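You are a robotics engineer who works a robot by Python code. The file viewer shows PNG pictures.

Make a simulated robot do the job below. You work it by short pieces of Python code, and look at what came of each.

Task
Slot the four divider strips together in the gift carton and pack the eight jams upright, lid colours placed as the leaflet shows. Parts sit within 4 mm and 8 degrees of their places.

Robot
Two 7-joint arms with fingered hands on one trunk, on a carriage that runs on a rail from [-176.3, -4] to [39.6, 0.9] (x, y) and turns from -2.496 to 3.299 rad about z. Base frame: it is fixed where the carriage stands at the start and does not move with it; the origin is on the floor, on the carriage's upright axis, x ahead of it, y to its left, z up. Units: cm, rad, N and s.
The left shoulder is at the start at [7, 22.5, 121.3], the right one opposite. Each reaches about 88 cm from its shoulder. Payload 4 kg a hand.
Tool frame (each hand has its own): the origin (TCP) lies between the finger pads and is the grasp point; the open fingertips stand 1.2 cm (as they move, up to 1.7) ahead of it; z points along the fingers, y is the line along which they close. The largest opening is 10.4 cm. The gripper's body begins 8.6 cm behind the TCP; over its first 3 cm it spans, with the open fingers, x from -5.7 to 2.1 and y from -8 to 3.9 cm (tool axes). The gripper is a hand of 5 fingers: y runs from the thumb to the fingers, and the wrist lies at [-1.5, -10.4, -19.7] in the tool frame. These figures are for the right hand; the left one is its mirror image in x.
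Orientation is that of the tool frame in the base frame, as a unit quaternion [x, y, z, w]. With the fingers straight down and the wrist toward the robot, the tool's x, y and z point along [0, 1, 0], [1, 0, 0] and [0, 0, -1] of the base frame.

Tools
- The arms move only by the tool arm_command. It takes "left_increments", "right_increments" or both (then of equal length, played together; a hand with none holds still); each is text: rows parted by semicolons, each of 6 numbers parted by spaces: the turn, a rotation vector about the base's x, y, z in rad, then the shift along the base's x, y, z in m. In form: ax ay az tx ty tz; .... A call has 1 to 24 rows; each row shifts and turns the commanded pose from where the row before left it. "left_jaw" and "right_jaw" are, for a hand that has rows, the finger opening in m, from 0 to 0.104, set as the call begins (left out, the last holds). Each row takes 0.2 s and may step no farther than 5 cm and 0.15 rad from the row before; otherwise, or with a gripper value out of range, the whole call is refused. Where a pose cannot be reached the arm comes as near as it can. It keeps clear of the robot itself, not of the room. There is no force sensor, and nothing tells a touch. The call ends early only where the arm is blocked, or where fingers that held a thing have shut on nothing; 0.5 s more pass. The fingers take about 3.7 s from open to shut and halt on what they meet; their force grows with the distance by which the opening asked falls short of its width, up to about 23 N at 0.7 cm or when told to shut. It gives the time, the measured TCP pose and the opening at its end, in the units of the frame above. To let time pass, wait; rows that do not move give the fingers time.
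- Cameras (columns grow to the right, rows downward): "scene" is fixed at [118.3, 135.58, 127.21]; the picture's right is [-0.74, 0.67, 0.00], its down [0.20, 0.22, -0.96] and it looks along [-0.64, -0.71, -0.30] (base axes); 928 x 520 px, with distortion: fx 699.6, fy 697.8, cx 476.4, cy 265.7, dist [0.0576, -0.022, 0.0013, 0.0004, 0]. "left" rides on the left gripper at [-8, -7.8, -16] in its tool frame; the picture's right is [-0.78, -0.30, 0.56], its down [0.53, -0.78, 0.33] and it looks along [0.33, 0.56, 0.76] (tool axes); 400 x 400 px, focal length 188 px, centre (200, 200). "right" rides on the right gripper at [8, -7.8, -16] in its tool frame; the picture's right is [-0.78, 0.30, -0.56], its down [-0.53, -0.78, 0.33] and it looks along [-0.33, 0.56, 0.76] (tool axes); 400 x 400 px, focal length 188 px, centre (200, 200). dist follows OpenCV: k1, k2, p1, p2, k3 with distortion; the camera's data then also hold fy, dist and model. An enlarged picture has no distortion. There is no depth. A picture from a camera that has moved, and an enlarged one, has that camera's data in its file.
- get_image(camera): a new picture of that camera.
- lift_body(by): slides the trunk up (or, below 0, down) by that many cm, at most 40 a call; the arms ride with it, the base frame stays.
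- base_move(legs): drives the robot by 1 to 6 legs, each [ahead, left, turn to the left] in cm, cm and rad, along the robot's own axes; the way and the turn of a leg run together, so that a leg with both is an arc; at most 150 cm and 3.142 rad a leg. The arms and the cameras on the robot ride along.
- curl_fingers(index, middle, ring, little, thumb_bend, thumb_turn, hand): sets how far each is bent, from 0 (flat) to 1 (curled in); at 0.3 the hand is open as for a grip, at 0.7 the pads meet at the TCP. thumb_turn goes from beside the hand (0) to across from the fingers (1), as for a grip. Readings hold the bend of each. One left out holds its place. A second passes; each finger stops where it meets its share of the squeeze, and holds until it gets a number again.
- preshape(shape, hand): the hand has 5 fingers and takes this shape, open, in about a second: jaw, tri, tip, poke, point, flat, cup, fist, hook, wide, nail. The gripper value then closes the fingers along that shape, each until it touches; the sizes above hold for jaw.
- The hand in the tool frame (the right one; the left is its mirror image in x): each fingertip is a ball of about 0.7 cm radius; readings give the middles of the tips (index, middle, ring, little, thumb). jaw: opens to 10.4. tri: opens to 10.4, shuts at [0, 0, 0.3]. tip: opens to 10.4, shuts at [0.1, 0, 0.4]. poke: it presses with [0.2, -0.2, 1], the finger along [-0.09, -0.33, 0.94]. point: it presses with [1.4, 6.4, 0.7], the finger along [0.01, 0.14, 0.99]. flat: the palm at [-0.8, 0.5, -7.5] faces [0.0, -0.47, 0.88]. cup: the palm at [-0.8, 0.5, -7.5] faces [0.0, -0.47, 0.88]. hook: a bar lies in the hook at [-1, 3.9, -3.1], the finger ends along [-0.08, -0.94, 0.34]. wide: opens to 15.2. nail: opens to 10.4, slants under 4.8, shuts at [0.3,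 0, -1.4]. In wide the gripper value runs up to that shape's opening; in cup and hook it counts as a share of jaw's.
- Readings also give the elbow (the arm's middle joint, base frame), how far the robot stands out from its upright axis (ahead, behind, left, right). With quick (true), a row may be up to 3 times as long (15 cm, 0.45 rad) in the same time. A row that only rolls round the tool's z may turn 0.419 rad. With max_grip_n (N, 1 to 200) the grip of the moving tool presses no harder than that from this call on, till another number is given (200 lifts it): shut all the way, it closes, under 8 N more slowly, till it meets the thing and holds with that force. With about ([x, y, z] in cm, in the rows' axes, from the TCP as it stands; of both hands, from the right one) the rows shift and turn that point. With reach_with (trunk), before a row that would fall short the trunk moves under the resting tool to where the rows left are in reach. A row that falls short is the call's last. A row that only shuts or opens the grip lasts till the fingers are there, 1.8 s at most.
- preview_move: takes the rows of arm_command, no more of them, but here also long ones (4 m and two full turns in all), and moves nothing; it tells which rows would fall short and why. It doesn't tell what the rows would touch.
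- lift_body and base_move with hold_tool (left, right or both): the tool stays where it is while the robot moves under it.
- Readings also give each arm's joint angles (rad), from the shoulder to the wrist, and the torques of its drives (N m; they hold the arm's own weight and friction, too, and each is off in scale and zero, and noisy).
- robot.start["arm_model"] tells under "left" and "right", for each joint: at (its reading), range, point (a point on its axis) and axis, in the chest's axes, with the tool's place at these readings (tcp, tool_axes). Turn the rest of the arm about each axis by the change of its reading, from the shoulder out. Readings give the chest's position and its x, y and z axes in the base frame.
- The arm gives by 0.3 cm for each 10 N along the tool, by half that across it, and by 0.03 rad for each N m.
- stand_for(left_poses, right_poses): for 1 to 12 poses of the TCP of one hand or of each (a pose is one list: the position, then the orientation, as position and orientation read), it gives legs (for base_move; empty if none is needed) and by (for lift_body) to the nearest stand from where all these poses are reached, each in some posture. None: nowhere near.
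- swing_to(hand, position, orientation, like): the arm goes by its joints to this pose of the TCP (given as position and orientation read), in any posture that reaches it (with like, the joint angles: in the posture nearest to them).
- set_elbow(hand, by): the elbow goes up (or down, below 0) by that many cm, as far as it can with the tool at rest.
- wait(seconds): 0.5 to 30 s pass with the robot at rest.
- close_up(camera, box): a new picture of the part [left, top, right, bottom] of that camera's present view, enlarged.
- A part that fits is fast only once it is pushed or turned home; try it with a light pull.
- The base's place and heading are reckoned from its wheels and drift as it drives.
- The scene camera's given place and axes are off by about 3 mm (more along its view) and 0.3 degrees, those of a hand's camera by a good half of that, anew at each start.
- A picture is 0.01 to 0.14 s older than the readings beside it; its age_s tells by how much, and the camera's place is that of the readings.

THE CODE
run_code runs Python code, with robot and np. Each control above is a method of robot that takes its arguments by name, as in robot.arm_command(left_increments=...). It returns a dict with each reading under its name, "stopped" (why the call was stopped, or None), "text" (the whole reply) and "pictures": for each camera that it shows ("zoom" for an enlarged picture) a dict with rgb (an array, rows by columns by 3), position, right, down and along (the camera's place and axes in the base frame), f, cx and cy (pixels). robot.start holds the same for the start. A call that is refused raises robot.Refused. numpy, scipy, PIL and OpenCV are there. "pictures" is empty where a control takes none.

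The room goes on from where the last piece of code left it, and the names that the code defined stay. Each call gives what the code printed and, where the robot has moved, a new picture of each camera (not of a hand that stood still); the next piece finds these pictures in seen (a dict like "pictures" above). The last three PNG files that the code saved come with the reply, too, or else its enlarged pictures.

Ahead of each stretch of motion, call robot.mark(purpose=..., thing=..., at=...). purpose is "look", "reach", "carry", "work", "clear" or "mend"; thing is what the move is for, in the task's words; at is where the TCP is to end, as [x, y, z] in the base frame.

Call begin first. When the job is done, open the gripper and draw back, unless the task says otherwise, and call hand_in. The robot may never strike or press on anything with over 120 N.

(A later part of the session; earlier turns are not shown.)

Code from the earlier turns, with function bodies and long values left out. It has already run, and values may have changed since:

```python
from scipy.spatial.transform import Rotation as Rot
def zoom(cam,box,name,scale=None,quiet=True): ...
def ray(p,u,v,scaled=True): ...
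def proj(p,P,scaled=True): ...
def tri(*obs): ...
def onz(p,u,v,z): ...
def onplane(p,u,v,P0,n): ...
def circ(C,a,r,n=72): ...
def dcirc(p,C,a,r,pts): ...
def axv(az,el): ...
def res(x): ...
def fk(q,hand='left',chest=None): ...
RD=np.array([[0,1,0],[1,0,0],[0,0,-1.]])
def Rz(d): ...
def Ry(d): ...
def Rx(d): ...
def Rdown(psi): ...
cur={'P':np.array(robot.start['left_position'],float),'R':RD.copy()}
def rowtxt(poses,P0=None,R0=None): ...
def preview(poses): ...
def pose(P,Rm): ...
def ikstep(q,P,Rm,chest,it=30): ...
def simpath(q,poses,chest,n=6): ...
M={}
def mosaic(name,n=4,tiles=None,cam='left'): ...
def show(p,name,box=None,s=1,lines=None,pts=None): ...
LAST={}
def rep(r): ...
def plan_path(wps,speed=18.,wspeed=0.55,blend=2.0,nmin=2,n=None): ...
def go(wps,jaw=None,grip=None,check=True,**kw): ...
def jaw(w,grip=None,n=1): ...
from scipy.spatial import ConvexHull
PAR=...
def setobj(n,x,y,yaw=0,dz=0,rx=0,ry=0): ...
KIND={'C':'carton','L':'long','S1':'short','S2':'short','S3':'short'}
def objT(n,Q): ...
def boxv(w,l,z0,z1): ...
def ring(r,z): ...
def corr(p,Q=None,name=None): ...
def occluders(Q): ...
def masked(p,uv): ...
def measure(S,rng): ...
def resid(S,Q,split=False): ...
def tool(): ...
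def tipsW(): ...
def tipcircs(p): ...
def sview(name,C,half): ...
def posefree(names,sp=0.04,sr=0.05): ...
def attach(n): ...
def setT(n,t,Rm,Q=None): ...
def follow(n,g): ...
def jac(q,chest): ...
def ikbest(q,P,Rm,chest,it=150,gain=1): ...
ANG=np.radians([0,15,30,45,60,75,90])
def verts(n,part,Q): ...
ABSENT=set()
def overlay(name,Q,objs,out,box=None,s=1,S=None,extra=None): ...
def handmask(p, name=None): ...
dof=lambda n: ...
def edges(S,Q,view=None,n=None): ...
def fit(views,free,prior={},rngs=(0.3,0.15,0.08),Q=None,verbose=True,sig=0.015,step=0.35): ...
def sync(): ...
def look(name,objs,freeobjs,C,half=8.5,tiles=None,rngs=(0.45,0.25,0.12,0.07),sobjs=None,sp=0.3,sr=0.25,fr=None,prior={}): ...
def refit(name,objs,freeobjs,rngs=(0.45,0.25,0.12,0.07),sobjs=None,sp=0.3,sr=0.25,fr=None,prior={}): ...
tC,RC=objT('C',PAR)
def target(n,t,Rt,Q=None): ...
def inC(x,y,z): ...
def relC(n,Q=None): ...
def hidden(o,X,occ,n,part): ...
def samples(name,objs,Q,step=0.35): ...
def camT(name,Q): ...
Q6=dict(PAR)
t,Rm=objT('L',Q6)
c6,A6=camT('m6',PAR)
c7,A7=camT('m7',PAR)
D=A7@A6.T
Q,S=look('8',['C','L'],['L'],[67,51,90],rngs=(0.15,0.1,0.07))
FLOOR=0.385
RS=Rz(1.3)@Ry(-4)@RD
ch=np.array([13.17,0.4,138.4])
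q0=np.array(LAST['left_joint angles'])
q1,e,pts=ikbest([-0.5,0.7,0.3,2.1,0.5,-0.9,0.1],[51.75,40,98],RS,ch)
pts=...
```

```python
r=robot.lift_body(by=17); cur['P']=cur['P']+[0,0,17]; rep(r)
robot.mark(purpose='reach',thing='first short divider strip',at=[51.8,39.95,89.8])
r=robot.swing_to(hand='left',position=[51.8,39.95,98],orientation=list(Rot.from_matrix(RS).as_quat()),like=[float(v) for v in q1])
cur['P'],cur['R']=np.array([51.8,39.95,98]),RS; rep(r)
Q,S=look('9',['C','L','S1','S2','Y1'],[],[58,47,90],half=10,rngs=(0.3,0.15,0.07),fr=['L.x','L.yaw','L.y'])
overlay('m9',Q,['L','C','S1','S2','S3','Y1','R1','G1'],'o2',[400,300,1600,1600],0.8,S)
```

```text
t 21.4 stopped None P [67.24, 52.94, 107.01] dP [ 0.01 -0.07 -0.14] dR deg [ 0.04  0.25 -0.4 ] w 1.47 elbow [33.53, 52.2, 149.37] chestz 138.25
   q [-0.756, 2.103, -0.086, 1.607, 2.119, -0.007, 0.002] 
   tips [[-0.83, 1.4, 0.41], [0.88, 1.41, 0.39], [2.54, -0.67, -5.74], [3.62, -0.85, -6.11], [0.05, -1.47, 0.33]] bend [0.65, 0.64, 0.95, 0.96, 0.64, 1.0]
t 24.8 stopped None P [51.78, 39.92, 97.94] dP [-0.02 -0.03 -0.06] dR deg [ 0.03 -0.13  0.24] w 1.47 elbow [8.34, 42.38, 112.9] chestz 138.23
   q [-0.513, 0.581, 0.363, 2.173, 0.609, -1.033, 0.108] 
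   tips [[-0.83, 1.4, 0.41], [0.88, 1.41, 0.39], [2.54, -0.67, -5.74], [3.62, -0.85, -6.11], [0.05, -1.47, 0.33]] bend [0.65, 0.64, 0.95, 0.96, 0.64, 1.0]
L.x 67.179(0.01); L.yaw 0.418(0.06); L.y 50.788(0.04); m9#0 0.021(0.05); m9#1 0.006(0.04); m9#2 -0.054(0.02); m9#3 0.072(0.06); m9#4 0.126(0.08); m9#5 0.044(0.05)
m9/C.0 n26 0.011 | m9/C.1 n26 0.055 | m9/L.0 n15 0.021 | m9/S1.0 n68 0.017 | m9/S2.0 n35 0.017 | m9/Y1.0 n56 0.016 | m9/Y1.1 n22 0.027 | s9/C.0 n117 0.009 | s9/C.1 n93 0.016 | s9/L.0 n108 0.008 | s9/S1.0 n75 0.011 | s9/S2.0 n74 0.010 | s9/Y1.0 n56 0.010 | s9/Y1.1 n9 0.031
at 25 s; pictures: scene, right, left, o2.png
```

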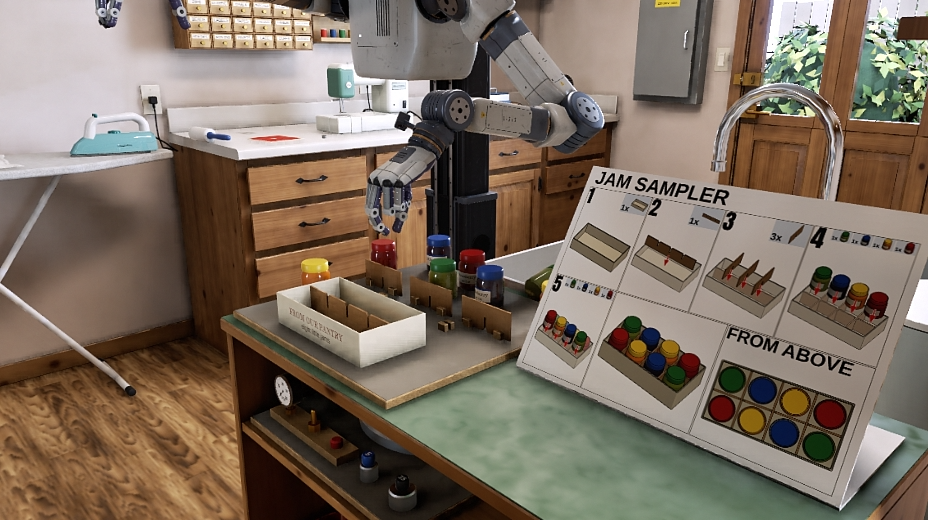

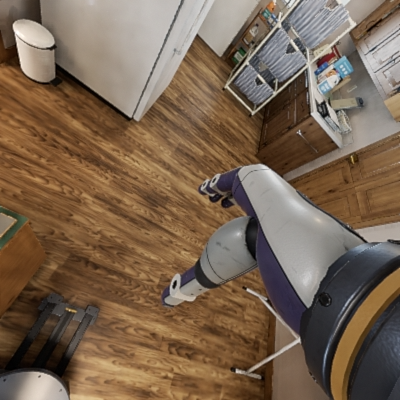

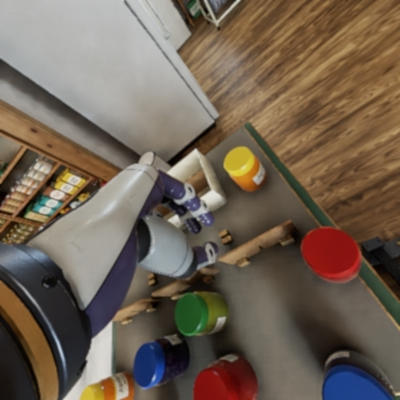

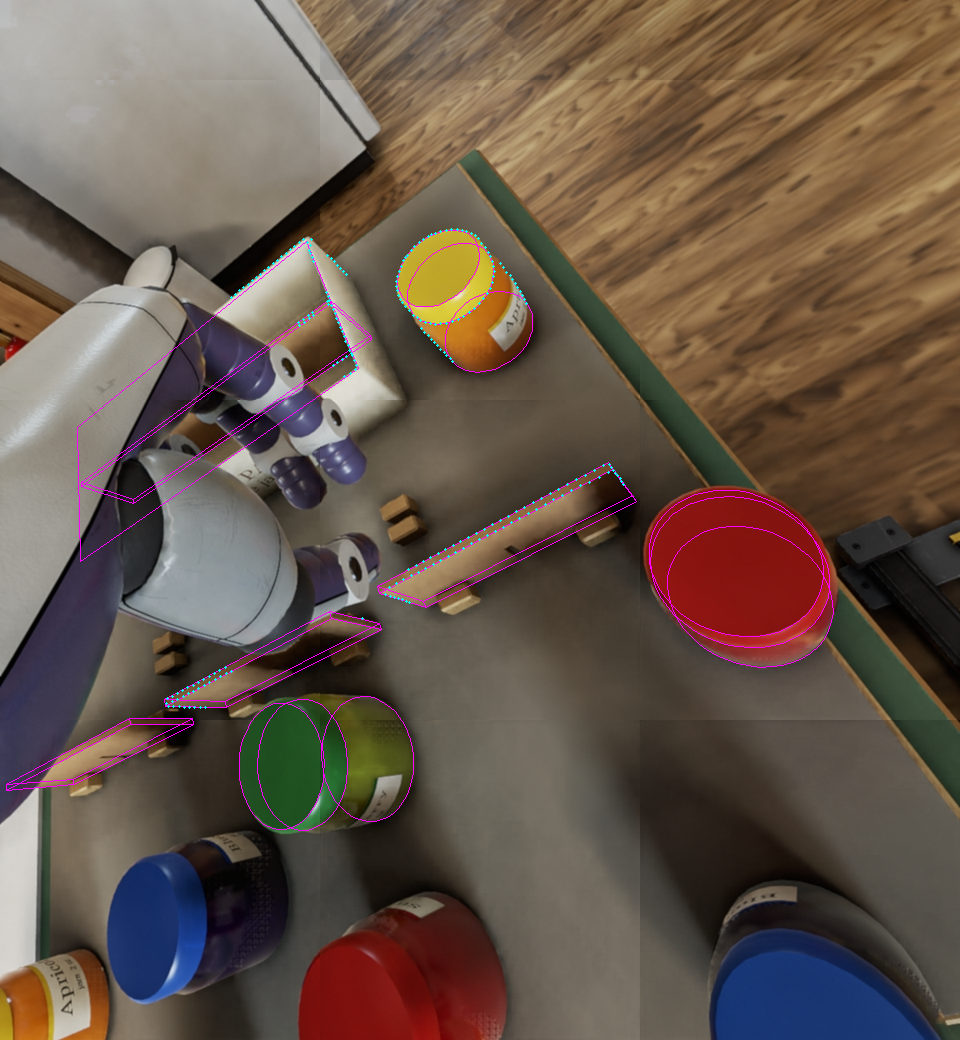

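```python
def keepviews(Q): PAR.update({k:v for k,v in Q.items() if '#' in k})
keepviews(Q)
def slotpose(i,z,mix=0.8):
    tL,RLg=objT('L',PAR); tC,RC=objT('C',PAR)
    s=RC.T@(tL+RLg@[0,5.505*i,0]-tC)
    return inC(np.clip(s[0]*mix,-0.09,0.09),s[1],z),RC@Rz(90)
def pickstrip(n,off):
    t,Rm=objT(n,PAR); P=t+Rm@[0.13,off,0]; P[2]=89.8
    return P
P=pickstrip('S1',2.4)
r=go([(P+[0,0,3],RS),(P,RS)],speed=10)
r=jaw(0,grip=10)
g=attach('S1')
Ph,Rh=target('S1',*slotpose(-1,5.9)); print(Ph)
robot.mark(purpose='carry',thing='first short divider strip',at=[float(v) for v in Ph-[0,0,5.5]])
r=go([(P+[0,0,7.8],RS),(Ph+[0,0,1.9],Rh),(Ph,Rh)],speed=11,wspeed=0.6,blend=2)
follow('S1',g)
Q,S=look('10',['C','L','S1'],['S1'],[67,49,92])
print(relC('S1',Q))
overlay('s10',Q,['L','C','S1'],'o1',s=1.1,S=S)
overlay('m10',Q,['L','C','S1'],'o2',[400,300,1600,1600],0.8,S)
```

```text
t 26.6 stopped None P [51.88, 39.89, 89.84] dP [ 0.05 -0.06  0.04] dR deg [ 0.2  -0.13  0.09] w 1.47 elbow [7.95, 39.91, 111.07] chestz 138.23
   q [-0.489, 0.51, 0.244, 1.965, 0.543, -0.826, 0.024] 
   tips [[-0.83, 1.4, 0.41], [0.88, 1.41, 0.39], [2.54, -0.67, -5.74], [3.62, -0.85, -6.11], [0.05, -1.47, 0.33]] bend [0.65, 0.64, 0.95, 0.96, 0.64, 1.0]
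t 28.1 stopped None P [51.87, 39.89, 89.83] dP [ 0.04 -0.06  0.03] dR deg [ 0.2  -0.13  0.09] w 0.14 elbow [7.95, 39.91, 111.07] chestz 138.23
   q [-0.489, 0.51, 0.244, 1.963, 0.543, -0.826, 0.024] 
   tips [[-0.85, 0.54, 0.3], [0.95, 0.52, 0.39], [2.47, -0.75, -6.18], [3.62, -0.76, -6.68], [-0.02, -0.66, 0.17]] bend [0.7, 0.7, 0.99, 1.0, 0.69, 1.0]
[64.822 45.362 95.7  ]
t 32.6 stopped None P [64.92, 45.25, 95.62] dP [ 0.1  -0.11 -0.08] dR deg [-0.22 -0.05 -0.09] w 0.14 elbow [33.02, 28.78, 107.32] chestz 138.23
   q [0.328, 0.169, 0.133, 1.518, -0.593, -1.716, 1.286] 
   tips [[-0.85, 0.54, 0.3], [0.95, 0.52, 0.39], [2.43, -0.55, -6.69], [3.75, -0.54, -7.09], [-0.02, -0.66, 0.17]] bend [0.7, 0.7, 1.0, 1.0, 0.69, 1.0]
S1.x 67.140(0.01); S1.y 45.191(0.02); S1.dz 5.882(0.01); S1.rx 0.967(0.14); S1.ry 2.464(0.23); S1.yaw 93.927(0.17); m10#0 0.082(0.04); m10#1 0.366(0.03); m10#2 0.093(0.01); m10#3 0.179(0.06); m10#4 -0.200(0.07); m10#5 -0.147(0.05)
m10/C.0 n119 0.008 | m10/C.1 n27 0.009 | m10/L.0 n123 0.009 | m10/S1.0 n49 0.010 | s10/C.0 n86 0.008 | s10/C.1 n93 0.015 | s10/L.0 n88 0.008 | s10/S1.0 n70 0.008
(array([-0.106, -5.675,  5.882]), array([ 0.97,  2.46, 92.63]))
at 33 s; pictures: scene, left, o1.png, o2.png
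```

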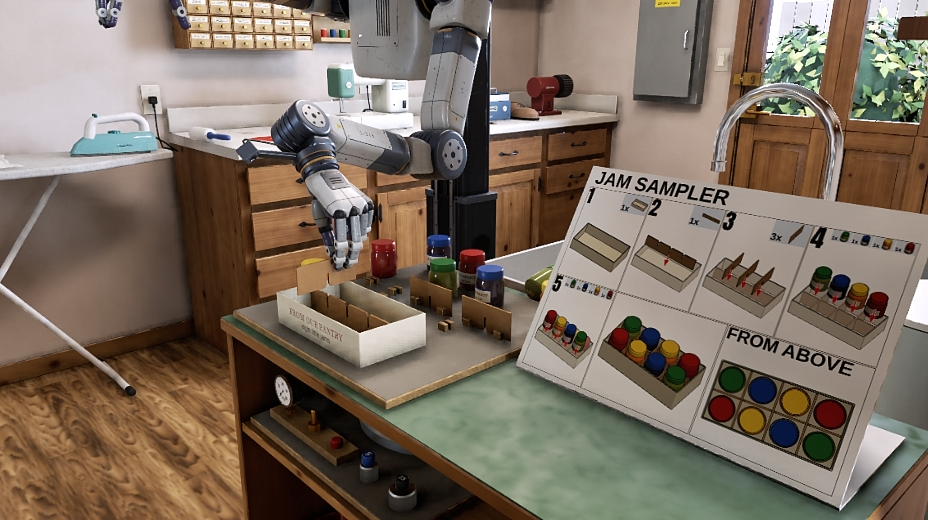

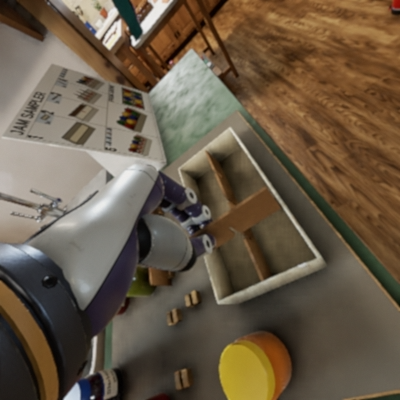

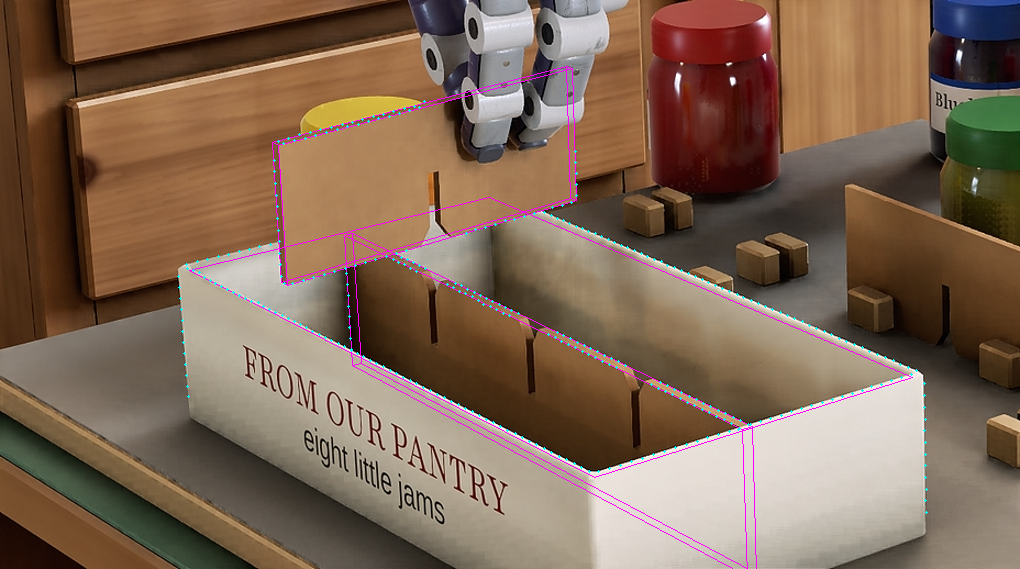

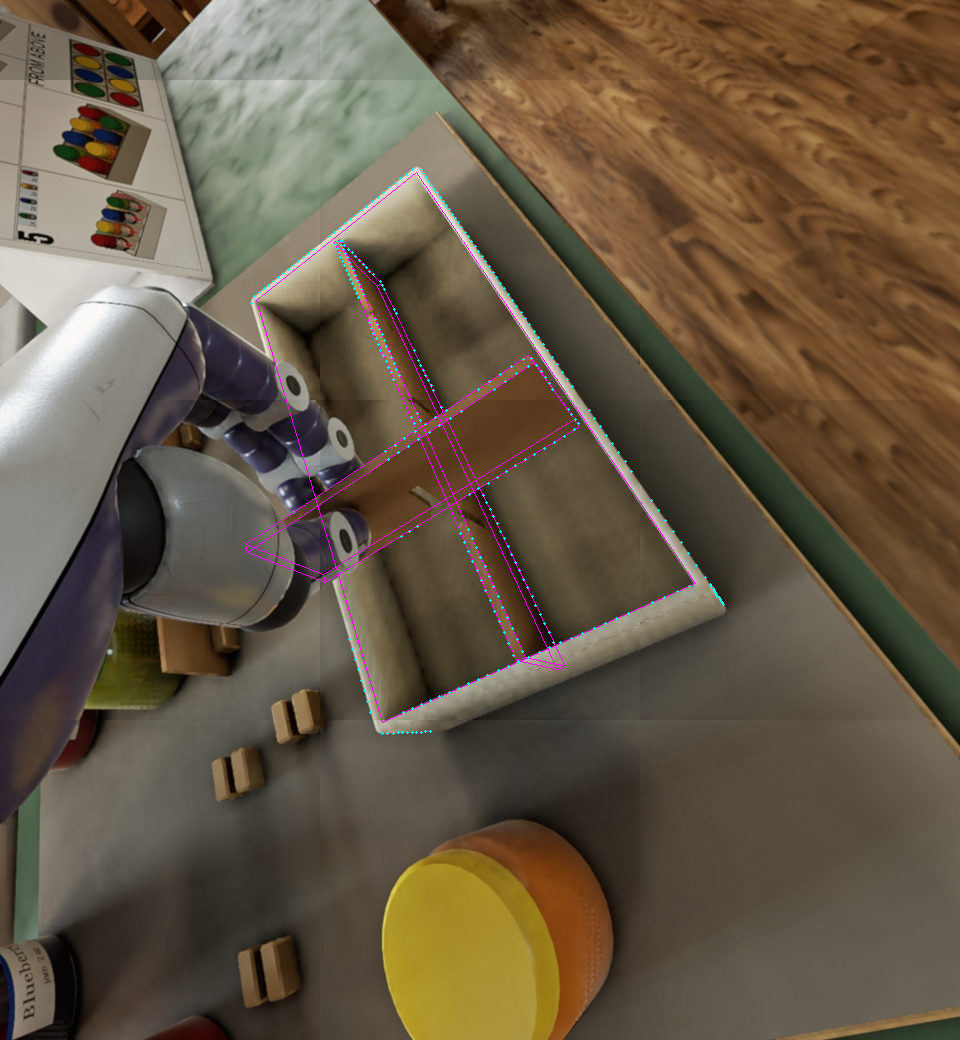

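```python
PAR.update(Q)
def slotlines(n,Q):
    t,Rm=objT(n,Q); out=[]
    pr=np.array([[-0.55,0],[-0.19,0.5],[-0.19,2.2],[0.19,2.2],[0.19,0.5],[0.55,0]])
    for sx in (-0.15,0.15):
        for c in ((-5.505,0,5.505) if KIND[n]=='long' else (0,)):
            z=Q['sh']-pr[:,1] if KIND[n]=='long' else pr[:,1]
            out.append(np.c_[np.full(6,sx),pr[:,0]+c,z]@Rm.T+t)
    return out
def relook(name,prev,objs,n,C,fr=None,extrafree=[],rngs=(0.15,0.1,0.07),tiles=None,sobjs=None,prior={}):
    # place the camera by the fixed things first, carry the held thing along with it, then fit
    m=mosaic('m'+name,tiles=tiles or [(i,j) for i in (1,2,3) for j in (0,1,2,3)])
    if 'handpoly' in M['m'+prev]: m['handpoly']=M['m'+prev]['handpoly']
    p=sview('s'+name,C,8.5); handmask(p)
    pf,pp=posefree(['m'+name],0.3,0.25)
    for i in range(6): PAR['m%s#%d'%(name,i)]=PAR['m%s#%d'%(prev,i)]
    t,Rm=objT(n,PAR); c0,A0=camT('m'+prev,PAR)
    for k in range(2):
        c1,A1=camT('m'+name,PAR); D=A1@A0.T; setT(n,c1+D@(t-c0),D@Rm)
        if k==0: keepviews(fit({'m'+name:['C']},pf,pp,rngs=(0.3,0.12),verbose=False)[0])
    print('if rigid',relC(n))
    return refit(name,objs,[n]+extrafree,rngs=rngs,fr=fr,sobjs=sobjs,prior=prior)
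overlay('s10',PAR,[],'o3',[320,120,640,440],3,extra=slotlines('L',PAR)[3:]+slotlines('S1',PAR)[1:])
r=go([target('S1',*slotpose(-1,5.15))],speed=4,wspeed=0.15)
Q,S=relook('11','10',['C','L','S1'],'S1',[67,49,92])
print(relC('S1',Q), RC.T@(slotpose(-1,0)[0]-tC))
```

```text
t 33.9 stopped None P [65.0, 45.37, 94.79] dP [ 0.14 -0.04 -0.15] dR deg [-0.08 -0.22  0.07] w 0.14 elbow [31.62, 29.85, 106.97] chestz 138.19
   q [0.284, 0.204, 0.075, 1.531, -0.578, -1.676, 1.328] 
   tips [[-0.85, 0.54, 0.3], [0.95, 0.52, 0.39], [2.43, -0.55, -6.69], [3.75, -0.54, -7.09], [-0.02, -0.66, 0.17]] bend [0.7, 0.7, 1.0, 1.0, 0.69, 1.0]
if rigid (array([-0.029, -5.528,  5.195]), array([-0.31, -0.12, 90.03]))
S1.x 67.216(0.01); S1.y 45.339(0.02); S1.dz 5.195(0.01); S1.rx -0.297(0.13); S1.ry -0.139(0.23); S1.yaw 91.332(0.19); m11#0 -0.050(0.04); m11#1 0.344(0.03); m11#2 -0.105(0.01); m11#3 0.264(0.06); m11#4 -0.137(0.08); m11#5 -0.053(0.06)
m11/C.0 n118 0.007 | m11/C.1 n27 0.008 | m11/L.0 n115 0.009 | m11/S1.0 n48 0.007 | s11/C.0 n80 0.008 | s11/C.1 n93 0.014 | s11/L.0 n76 0.008 | s11/S1.0 n70 0.009
(array([-0.026, -5.528,  5.195]), array([-0.3 , -0.14, 90.04])) [-0.018 -5.581  0.   ]
at 34 s; pictures: scene, left, o3.png
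```

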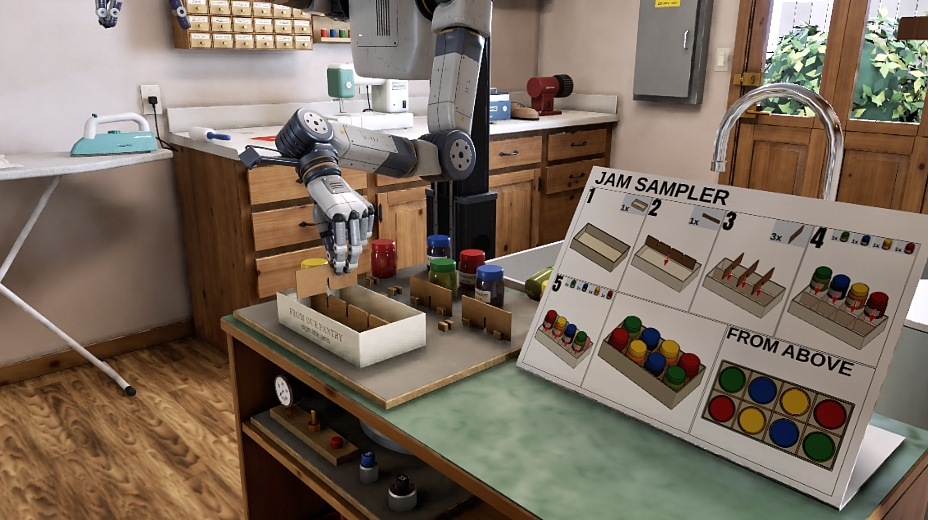

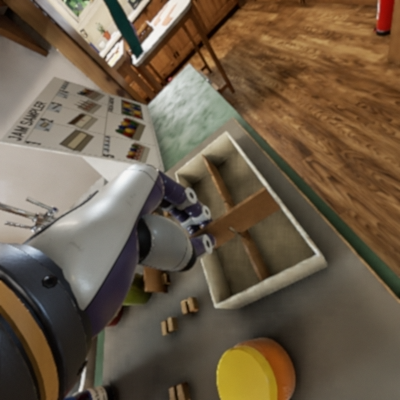

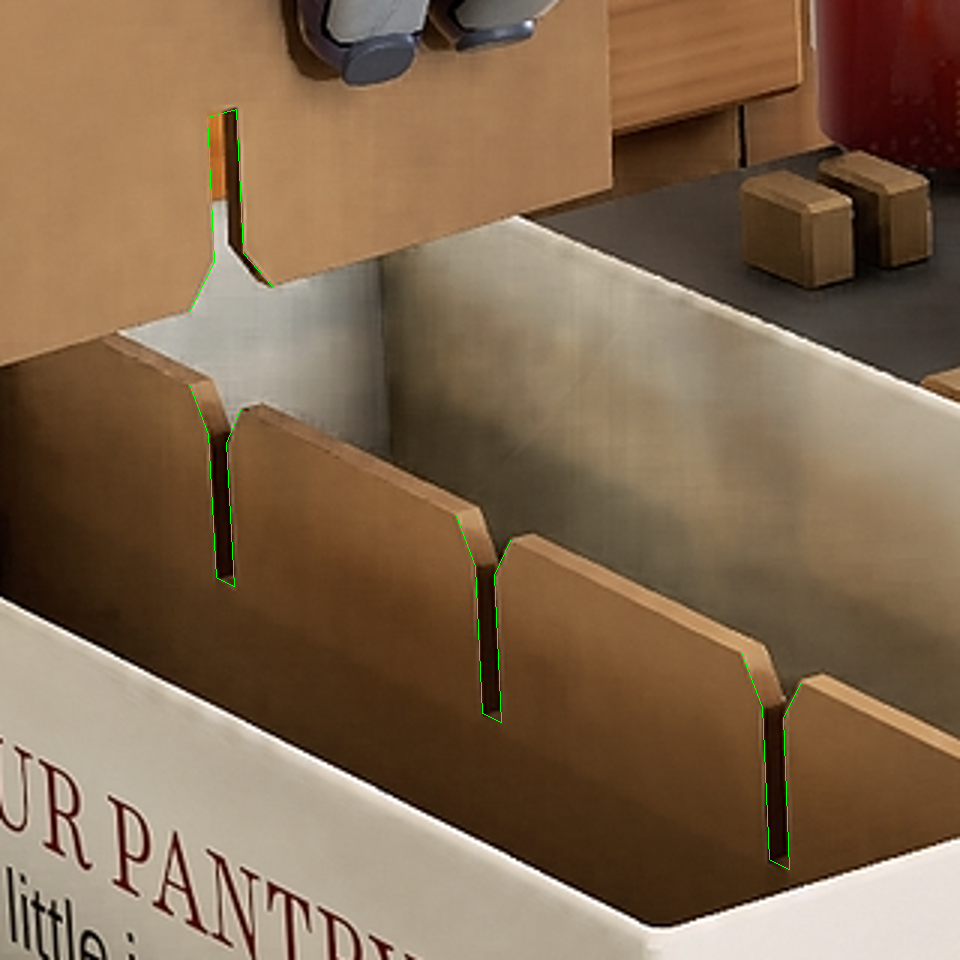

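```python
PAR.update(Q)
r=go([target('S1',*slotpose(-1,2.75))],speed=4,wspeed=0.15)
Q,S=relook('12','11',['C','L','S1'],'S1',[67,49,91],extrafree=['L'])
print(relC('S1',Q), relC('L',Q), RC.T@(slotpose(-1,0)[0]-tC))
```

```text
t 35.6 stopped None P [65.02, 45.3, 92.49] dP [ 0.13 -0.07 -0.02] dR deg [-0.15 -0.16  0.01] w 0.14 elbow [31.11, 30.08, 106.87] chestz 138.14
   q [0.279, 0.22, 0.047, 1.47, -0.548, -1.639, 1.384] 
   tips [[-0.85, 0.54, 0.3], [0.95, 0.52, 0.39], [2.43, -0.55, -6.69], [3.75, -0.54, -7.09], [-0.02, -0.66, 0.17]] bend [0.7, 0.7, 1.0, 1.0, 0.69, 1.0]
if rigid (array([ 0.022, -5.65 ,  2.825]), array([ 0.11,  0.25, 89.99]))
S1.x 67.267(0.01); S1.y 45.231(0.01); S1.dz 2.824(0.01); S1.rx 0.145(0.15); S1.ry 0.222(0.24); S1.yaw 91.325(0.19); L.x 67.190(0.02); L.y 50.733(0.07); L.dz 0.382(0.01); L.rx 0.043(0.12); L.ry -0.096(0.20); L.yaw 0.352(0.09); m12#0 -0.105(0.05); m12#1 0.227(0.03); m12#2 0.095(0.02); m12#3 0.169(0.07); m12#4 -0.121(0.11); m12#5 -0.074(0.08)
m12/C.0 n115 0.008 | m12/C.1 n26 0.004 | m12/L.0 n112 0.009 | m12/S1.0 n48 0.005 | s12/C.0 n78 0.008 | s12/C.1 n93 0.008 | s12/L.0 n67 0.007 | s12/S1.0 n52 0.008
(array([ 0.023, -5.637,  2.824]), array([ 0.15,  0.22, 90.03])) (array([ 0.07 , -0.135,  0.382]), array([ 0.04, -0.1 , -0.94])) [-0.018 -5.581  0.   ]
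at 36 s; pictures: scene, left, 240_zoom.png, 241_zoom.png, 242_zoom.png
```

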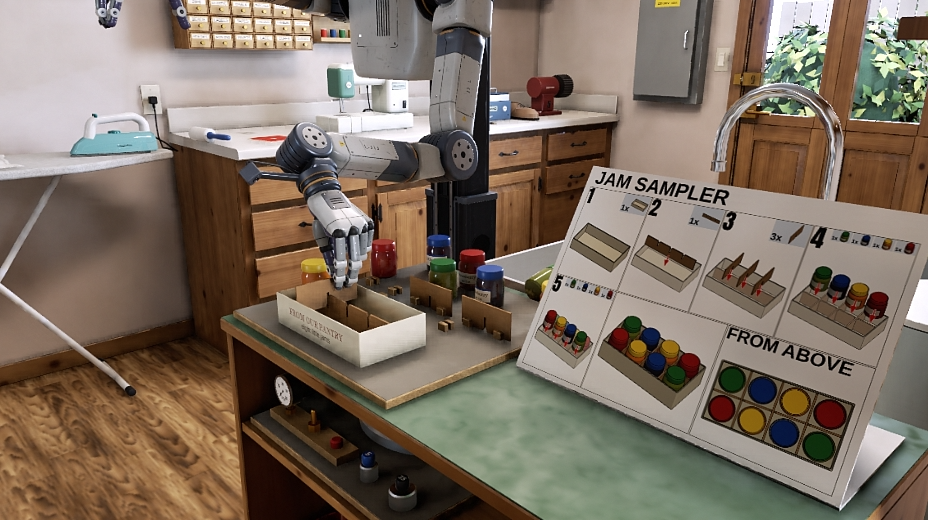

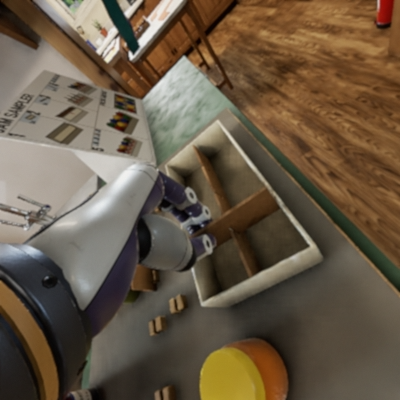

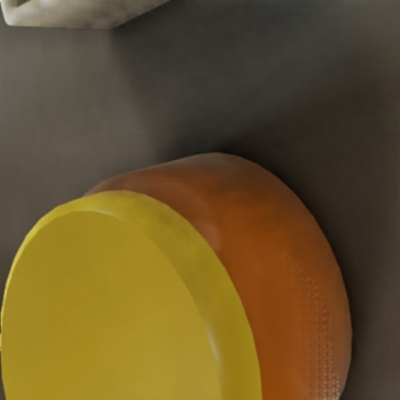

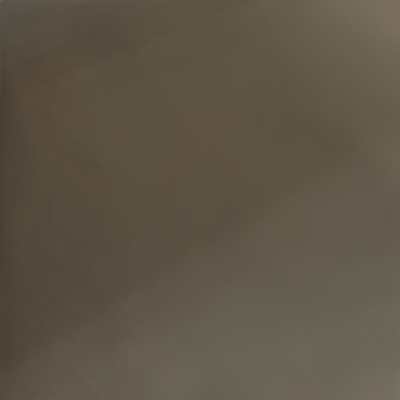

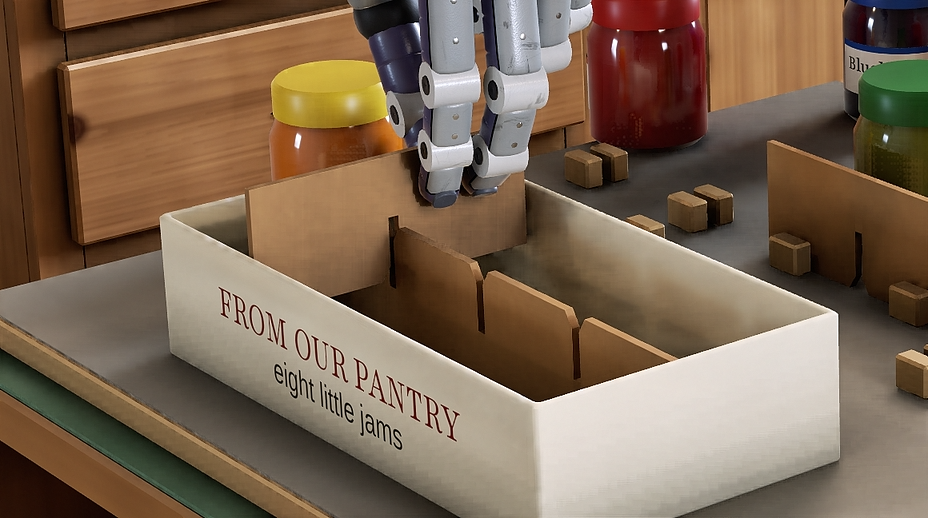

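```python
for k in dof('L'): Q[k]=PAR[k]
PAR.update(Q)
r=go([target('S1',*slotpose(-1,FLOOR-0.08))],speed=3,wspeed=0.15)
Q,S=relook('13','12',['C','L','S1'],'S1',[67,49,91],extrafree=['L'])
print(relC('S1',Q), relC('L',Q))
overlay('s13',Q,[],'o1',s=1,S=S)
```

```text
t 37.3 stopped None P [64.97, 45.4, 90.09] dP [ 0.13 -0.01  0.11] dR deg [-0.5   0.09  0.05] w 0.15 elbow [31.03, 29.88, 106.69] chestz 138.14
   q [0.269, 0.211, 0.047, 1.405, -0.555, -1.576, 1.426] 
   tips [[-0.85, 0.54, 0.3], [0.88, 0.62, 0.39], [2.43, -0.55, -6.69], [3.75, -0.54, -7.09], [-0.02, -0.66, 0.17]] bend [0.7, 0.7, 1.0, 1.0, 0.69, 1.0]
if rigid (array([-0.068, -5.523,  0.347]), array([ 0.11,  0.22, 90.01]))
S1.x 67.179(0.02); S1.y 45.350(0.02); S1.dz 0.370(0.02); S1.rx 0.017(0.28); S1.ry 0.093(0.27); S1.yaw 91.272(0.30); L.x 67.142(0.01); L.y 50.844(0.05); L.dz 0.359(0.01); L.rx 0.082(0.09); L.ry -0.190(0.20); L.yaw 0.215(0.09); m13#0 -0.163(0.04); m13#1 0.305(0.03); m13#2 -0.029(0.02); m13#3 0.206(0.07); m13#4 -0.051(0.11); m13#5 -0.073(0.08)
m13/C.0 n115 0.009 | m13/C.1 n26 0.005 | m13/L.0 n106 0.009 | m13/S1.0 n46 0.005 | s13/C.0 n89 0.008 | s13/C.1 n93 0.008 | s13/L.0 n76 0.008 | s13/S1.0 n30 0.012
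(array([-0.063, -5.516,  0.37 ]), array([ 0.02,  0.09, 89.98])) (array([ 0.025, -0.023,  0.359]), array([ 0.08, -0.19, -1.08]))
at 37 s; pictures: scene, left, o1.png
```

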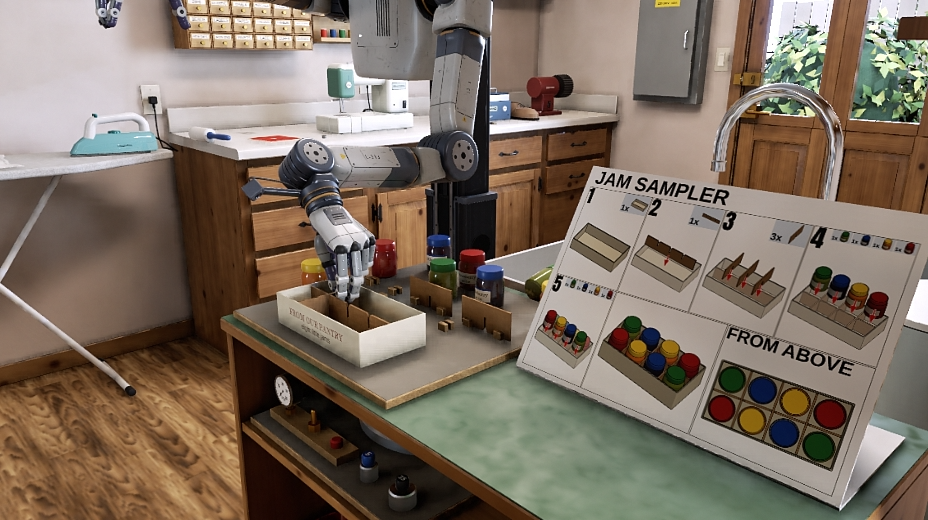

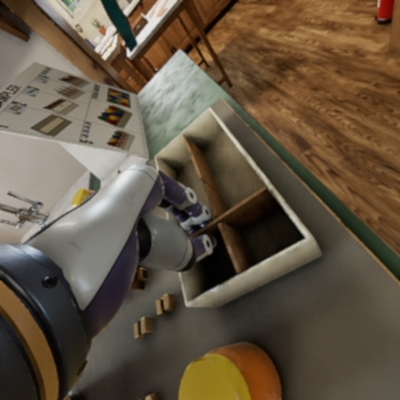

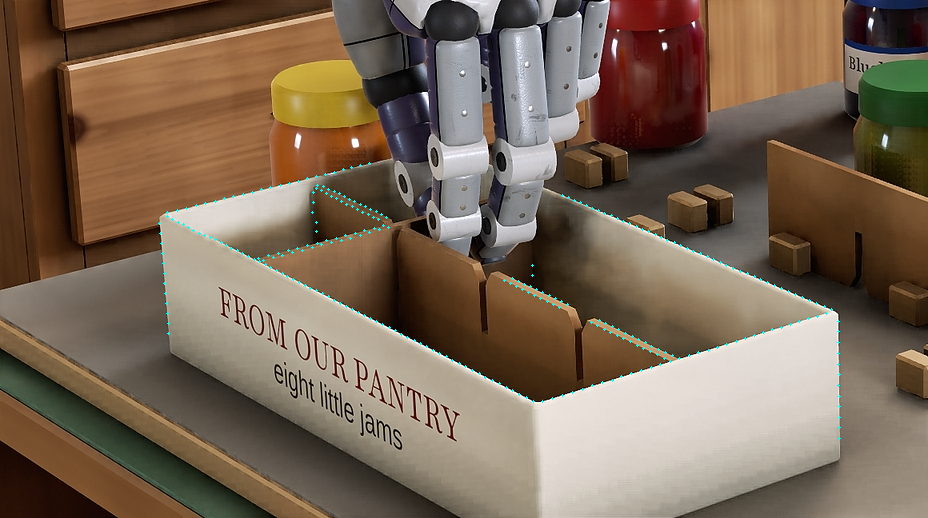

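```python
PAR.update(Q)
def flat(n):
    PAR[n+'.rx']=0.;PAR[n+'.ry']=0.;PAR[n+'.dz']=FLOOR-0.01
flat('L');flat('S1')
robot.mark(purpose='clear',thing='first short divider strip',at=[float(v) for v in cur['P']+[0,0,6]])
r=jaw(1.5)
P=pickstrip('S2',2.4)
robot.mark(purpose='reach',thing='second short divider strip',at=[float(v) for v in P])
r=go([(cur['P']+[0,0,6.5],cur['R']),(P+[0,0,7],RS),(P+[0,0,3.2],RS)],speed=12,wspeed=0.62)
r=go([(P,RS)],speed=8)
r=jaw(0,grip=10)
g=attach('S2')
Ph,Rh=target('S2',*slotpose(0,5.7)); print(Ph)
robot.mark(purpose='carry',thing='second short divider strip',at=[float(v) for v in Ph-[0,0,5.3]])
r=go([(P+[0,0,7.8],RS),(Ph+[0,0,2.1],Rh),(Ph,Rh)],speed=11,wspeed=0.6,blend=2)
follow('S2',g)
Q,S=look('14',['C','L','S1','S2'],['S2'],[67,50,92],fr=['L.x','L.yaw','L.y','S1.y','S1.yaw'])
print(relC('S2',Q),relC('L',Q),relC('S1',Q))
overlay('s14',Q,['S2'],'o1',s=1,S=S,extra=slotlines('L',Q)[3:])
overlay('m14',Q,['L','C','S1','S2'],'o2',[600,450,1500,1450],0.7,S)
```

```text
t 38.6 stopped None P [64.92, 45.28, 89.93] dP [ 0.08 -0.13 -0.05] dR deg [-0.04  0.09  0.05] w 1.81 elbow [30.84, 29.99, 106.67] chestz 138.14
   q [0.269, 0.211, 0.045, 1.401, -0.56, -1.576, 1.429] 
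   tips [[-0.77, 1.46, 0.35], [0.94, 1.55, 0.44], [2.47, -0.59, -5.74], [3.68, -0.85, -6.26], [-0.01, -1.48, 0.23]] bend [0.65, 0.64, 0.96, 0.97, 0.63, 1.0]
t 42.9 stopped None P [51.53, 53.0, 93.14] dP [-0.01  0.05  0.14] dR deg [-0.12 -0.13 -0.01] w 1.81 elbow [9.38, 49.97, 121.21] chestz 138.18
   q [-0.667, 0.916, 0.372, 1.752, 1.049, -0.597, -0.093] 
   tips [[-0.77, 1.46, 0.35], [0.94, 1.55, 0.44], [2.53, -0.72, -5.57], [3.56, -0.87, -6.08], [-0.01, -1.48, 0.23]] bend [0.65, 0.64, 0.95, 0.96, 0.63, 1.0]
t 44.1 stopped None P [51.73, 52.98, 89.89] dP [0.19 0.03 0.09] dR deg [-0.04 -0.05 -0.01] w 1.81 elbow [10.18, 49.52, 120.12] chestz 138.17
   q [-0.602, 0.895, 0.278, 1.667, 1.051, -0.536, -0.141] 
   tips [[-0.77, 1.46, 0.35], [0.94, 1.55, 0.44], [2.53, -0.72, -5.57], [3.56, -0.87, -6.08], [-0.01, -1.48, 0.23]] bend [0.65, 0.64, 0.95, 0.96, 0.63, 1.0]
t 46.1 stopped None P [51.72, 52.99, 89.91] dP [0.18 0.04 0.11] dR deg [-0.12 -0.13 -0.01] w 0.1 elbow [10.18, 49.52, 120.12] chestz 138.17
   q [-0.602, 0.895, 0.278, 1.669, 1.051, -0.536, -0.141] 
   tips [[-0.88, 0.49, 0.31], [0.8, 0.39, 0.41], [2.46, -0.69, -6.23], [3.64, -0.87, -6.72], [-0.01, -1.0, 0.2]] bend [0.71, 0.71, 0.99, 1.0, 0.68, 1.0]
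[64.735 50.92  95.5  ]
t 50.5 stopped None P [64.72, 50.94, 95.67] dP [-0.01  0.02  0.17] dR deg [-0.1  -0.05  0.18] w 0.15 elbow [32.37, 35.18, 109.24] chestz 138.15
   q [0.325, 0.377, 0.058, 1.452, -0.374, -1.7, 1.363] 
   tips [[-0.83, 0.62, 0.32], [1.0, 0.26, 0.31], [2.5, -0.45, -6.54], [3.72, -0.64, -7.09], [-0.01, -1.0, 0.2]] bend [0.7, 0.71, 1.0, 1.0, 0.68, 1.0]
S2.x 67.235(0.02); S2.y 51.094(0.02); S2.dz 5.723(0.01); S2.rx 0.907(0.14); S2.ry 0.183(0.22); S2.yaw 98.291(0.20); L.x 67.134(0.01); L.yaw 0.310(0.05); L.y 50.741(0.02); S1.y 45.364(0.01); S1.yaw 91.390(0.09); m14#0 0.059(0.04); m14#1 0.090(0.03); m14#2 -0.004(0.01); m14#3 0.209(0.07); m14#4 -0.261(0.09); m14#5 -0.144(0.06)
m14/C.0 n134 0.007 | m14/L.0 n122 0.008 | m14/S1.0 n87 0.013 | m14/S2.0 n51 0.007 | s14/C.0 n79 0.008 | s14/C.1 n93 0.008 | s14/L.0 n63 0.009 | s14/S1.0 n23 0.016 | s14/S2.0 n60 0.012
(array([0.123, 0.225, 5.723]), array([ 0.91,  0.18, 97.  ])) (array([ 0.015, -0.126,  0.375]), array([ 0.  ,  0.  , -0.98])) (array([-0.063, -5.503,  0.375]), array([ 0. ,  0. , 90.1]))
at 51 s; pictures: scene, left, o1.png, o2.png
```

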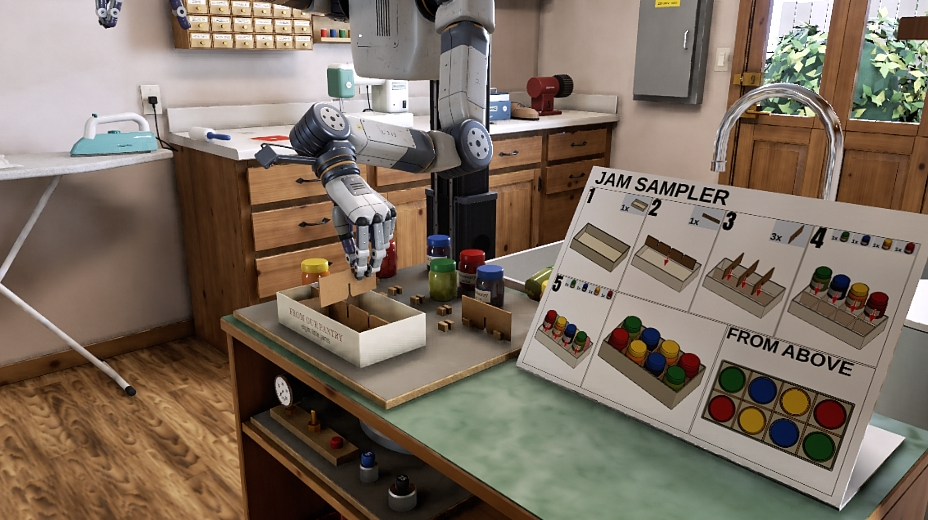

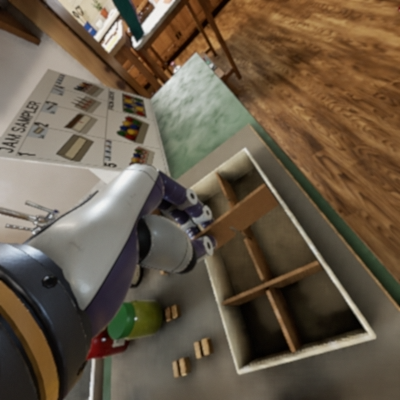

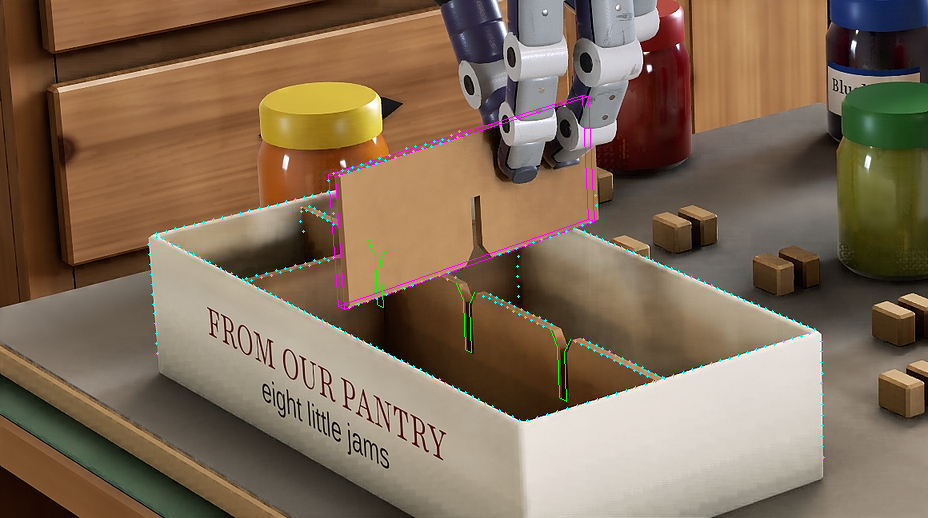

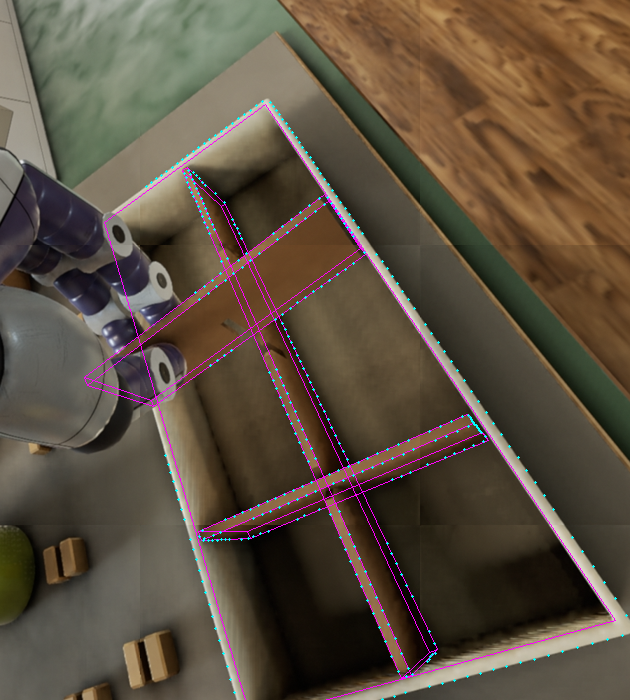

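```python
Q['L.y']=PAR['L.y']; PAR.update(Q)
r=go([target('S2',*slotpose(0,5.15,0))],speed=4,wspeed=0.2)
Q,S=relook('15','14',['C','L','S1','S2'],'S2',[67,50,92])
print(relC('S2',Q), RC.T@(slotpose(0,0,0)[0]-tC))
overlay('s15',Q,[],'o1',[300,100,680,450],2,extra=slotlines('L',Q)[3:]+slotlines('S2',Q)[1:])
```

```text
t 51.9 stopped None P [64.65, 51.06, 94.99] dP [0.09 0.1  0.1 ] dR deg [-0.12 -0.06  0.15] w 0.15 elbow [30.01, 36.49, 108.62] chestz 138.16
   q [0.26, 0.412, 0.042, 1.506, -0.312, -1.618, 1.318] 
   tips [[-0.83, 0.62, 0.32], [1.0, 0.26, 0.31], [2.5, -0.45, -6.54], [3.72, -0.64, -7.09], [-0.01, -1.0, 0.2]] bend [0.7, 0.71, 1.0, 1.0, 0.68, 1.0]
if rigid (array([ 0.102, -0.129,  5.155]), array([-0.1 , -0.05, 90.03]))
S2.x 67.164(0.02); S2.y 50.745(0.01); S2.dz 5.151(0.01); S2.rx -0.048(0.14); S2.ry -0.024(0.21); S2.yaw 91.390(0.20); m15#0 -0.040(0.04); m15#1 0.204(0.03); m15#2 -0.054(0.01); m15#3 0.100(0.06); m15#4 -0.169(0.09); m15#5 -0.100(0.06)
m15/C.0 n127 0.006 | m15/L.0 n121 0.008 | m15/S1.0 n91 0.012 | m15/S2.0 n50 0.006 | s15/C.0 n74 0.008 | s15/C.1 n93 0.008 | s15/L.0 n55 0.009 | s15/S1.0 n18 0.008 | s15/S2.0 n64 0.008
(array([ 0.044, -0.123,  5.151]), array([-0.05, -0.02, 90.1 ])) [-0.    -0.023  0.   ]
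at 52 s; pictures: scene, left, o1.png
```

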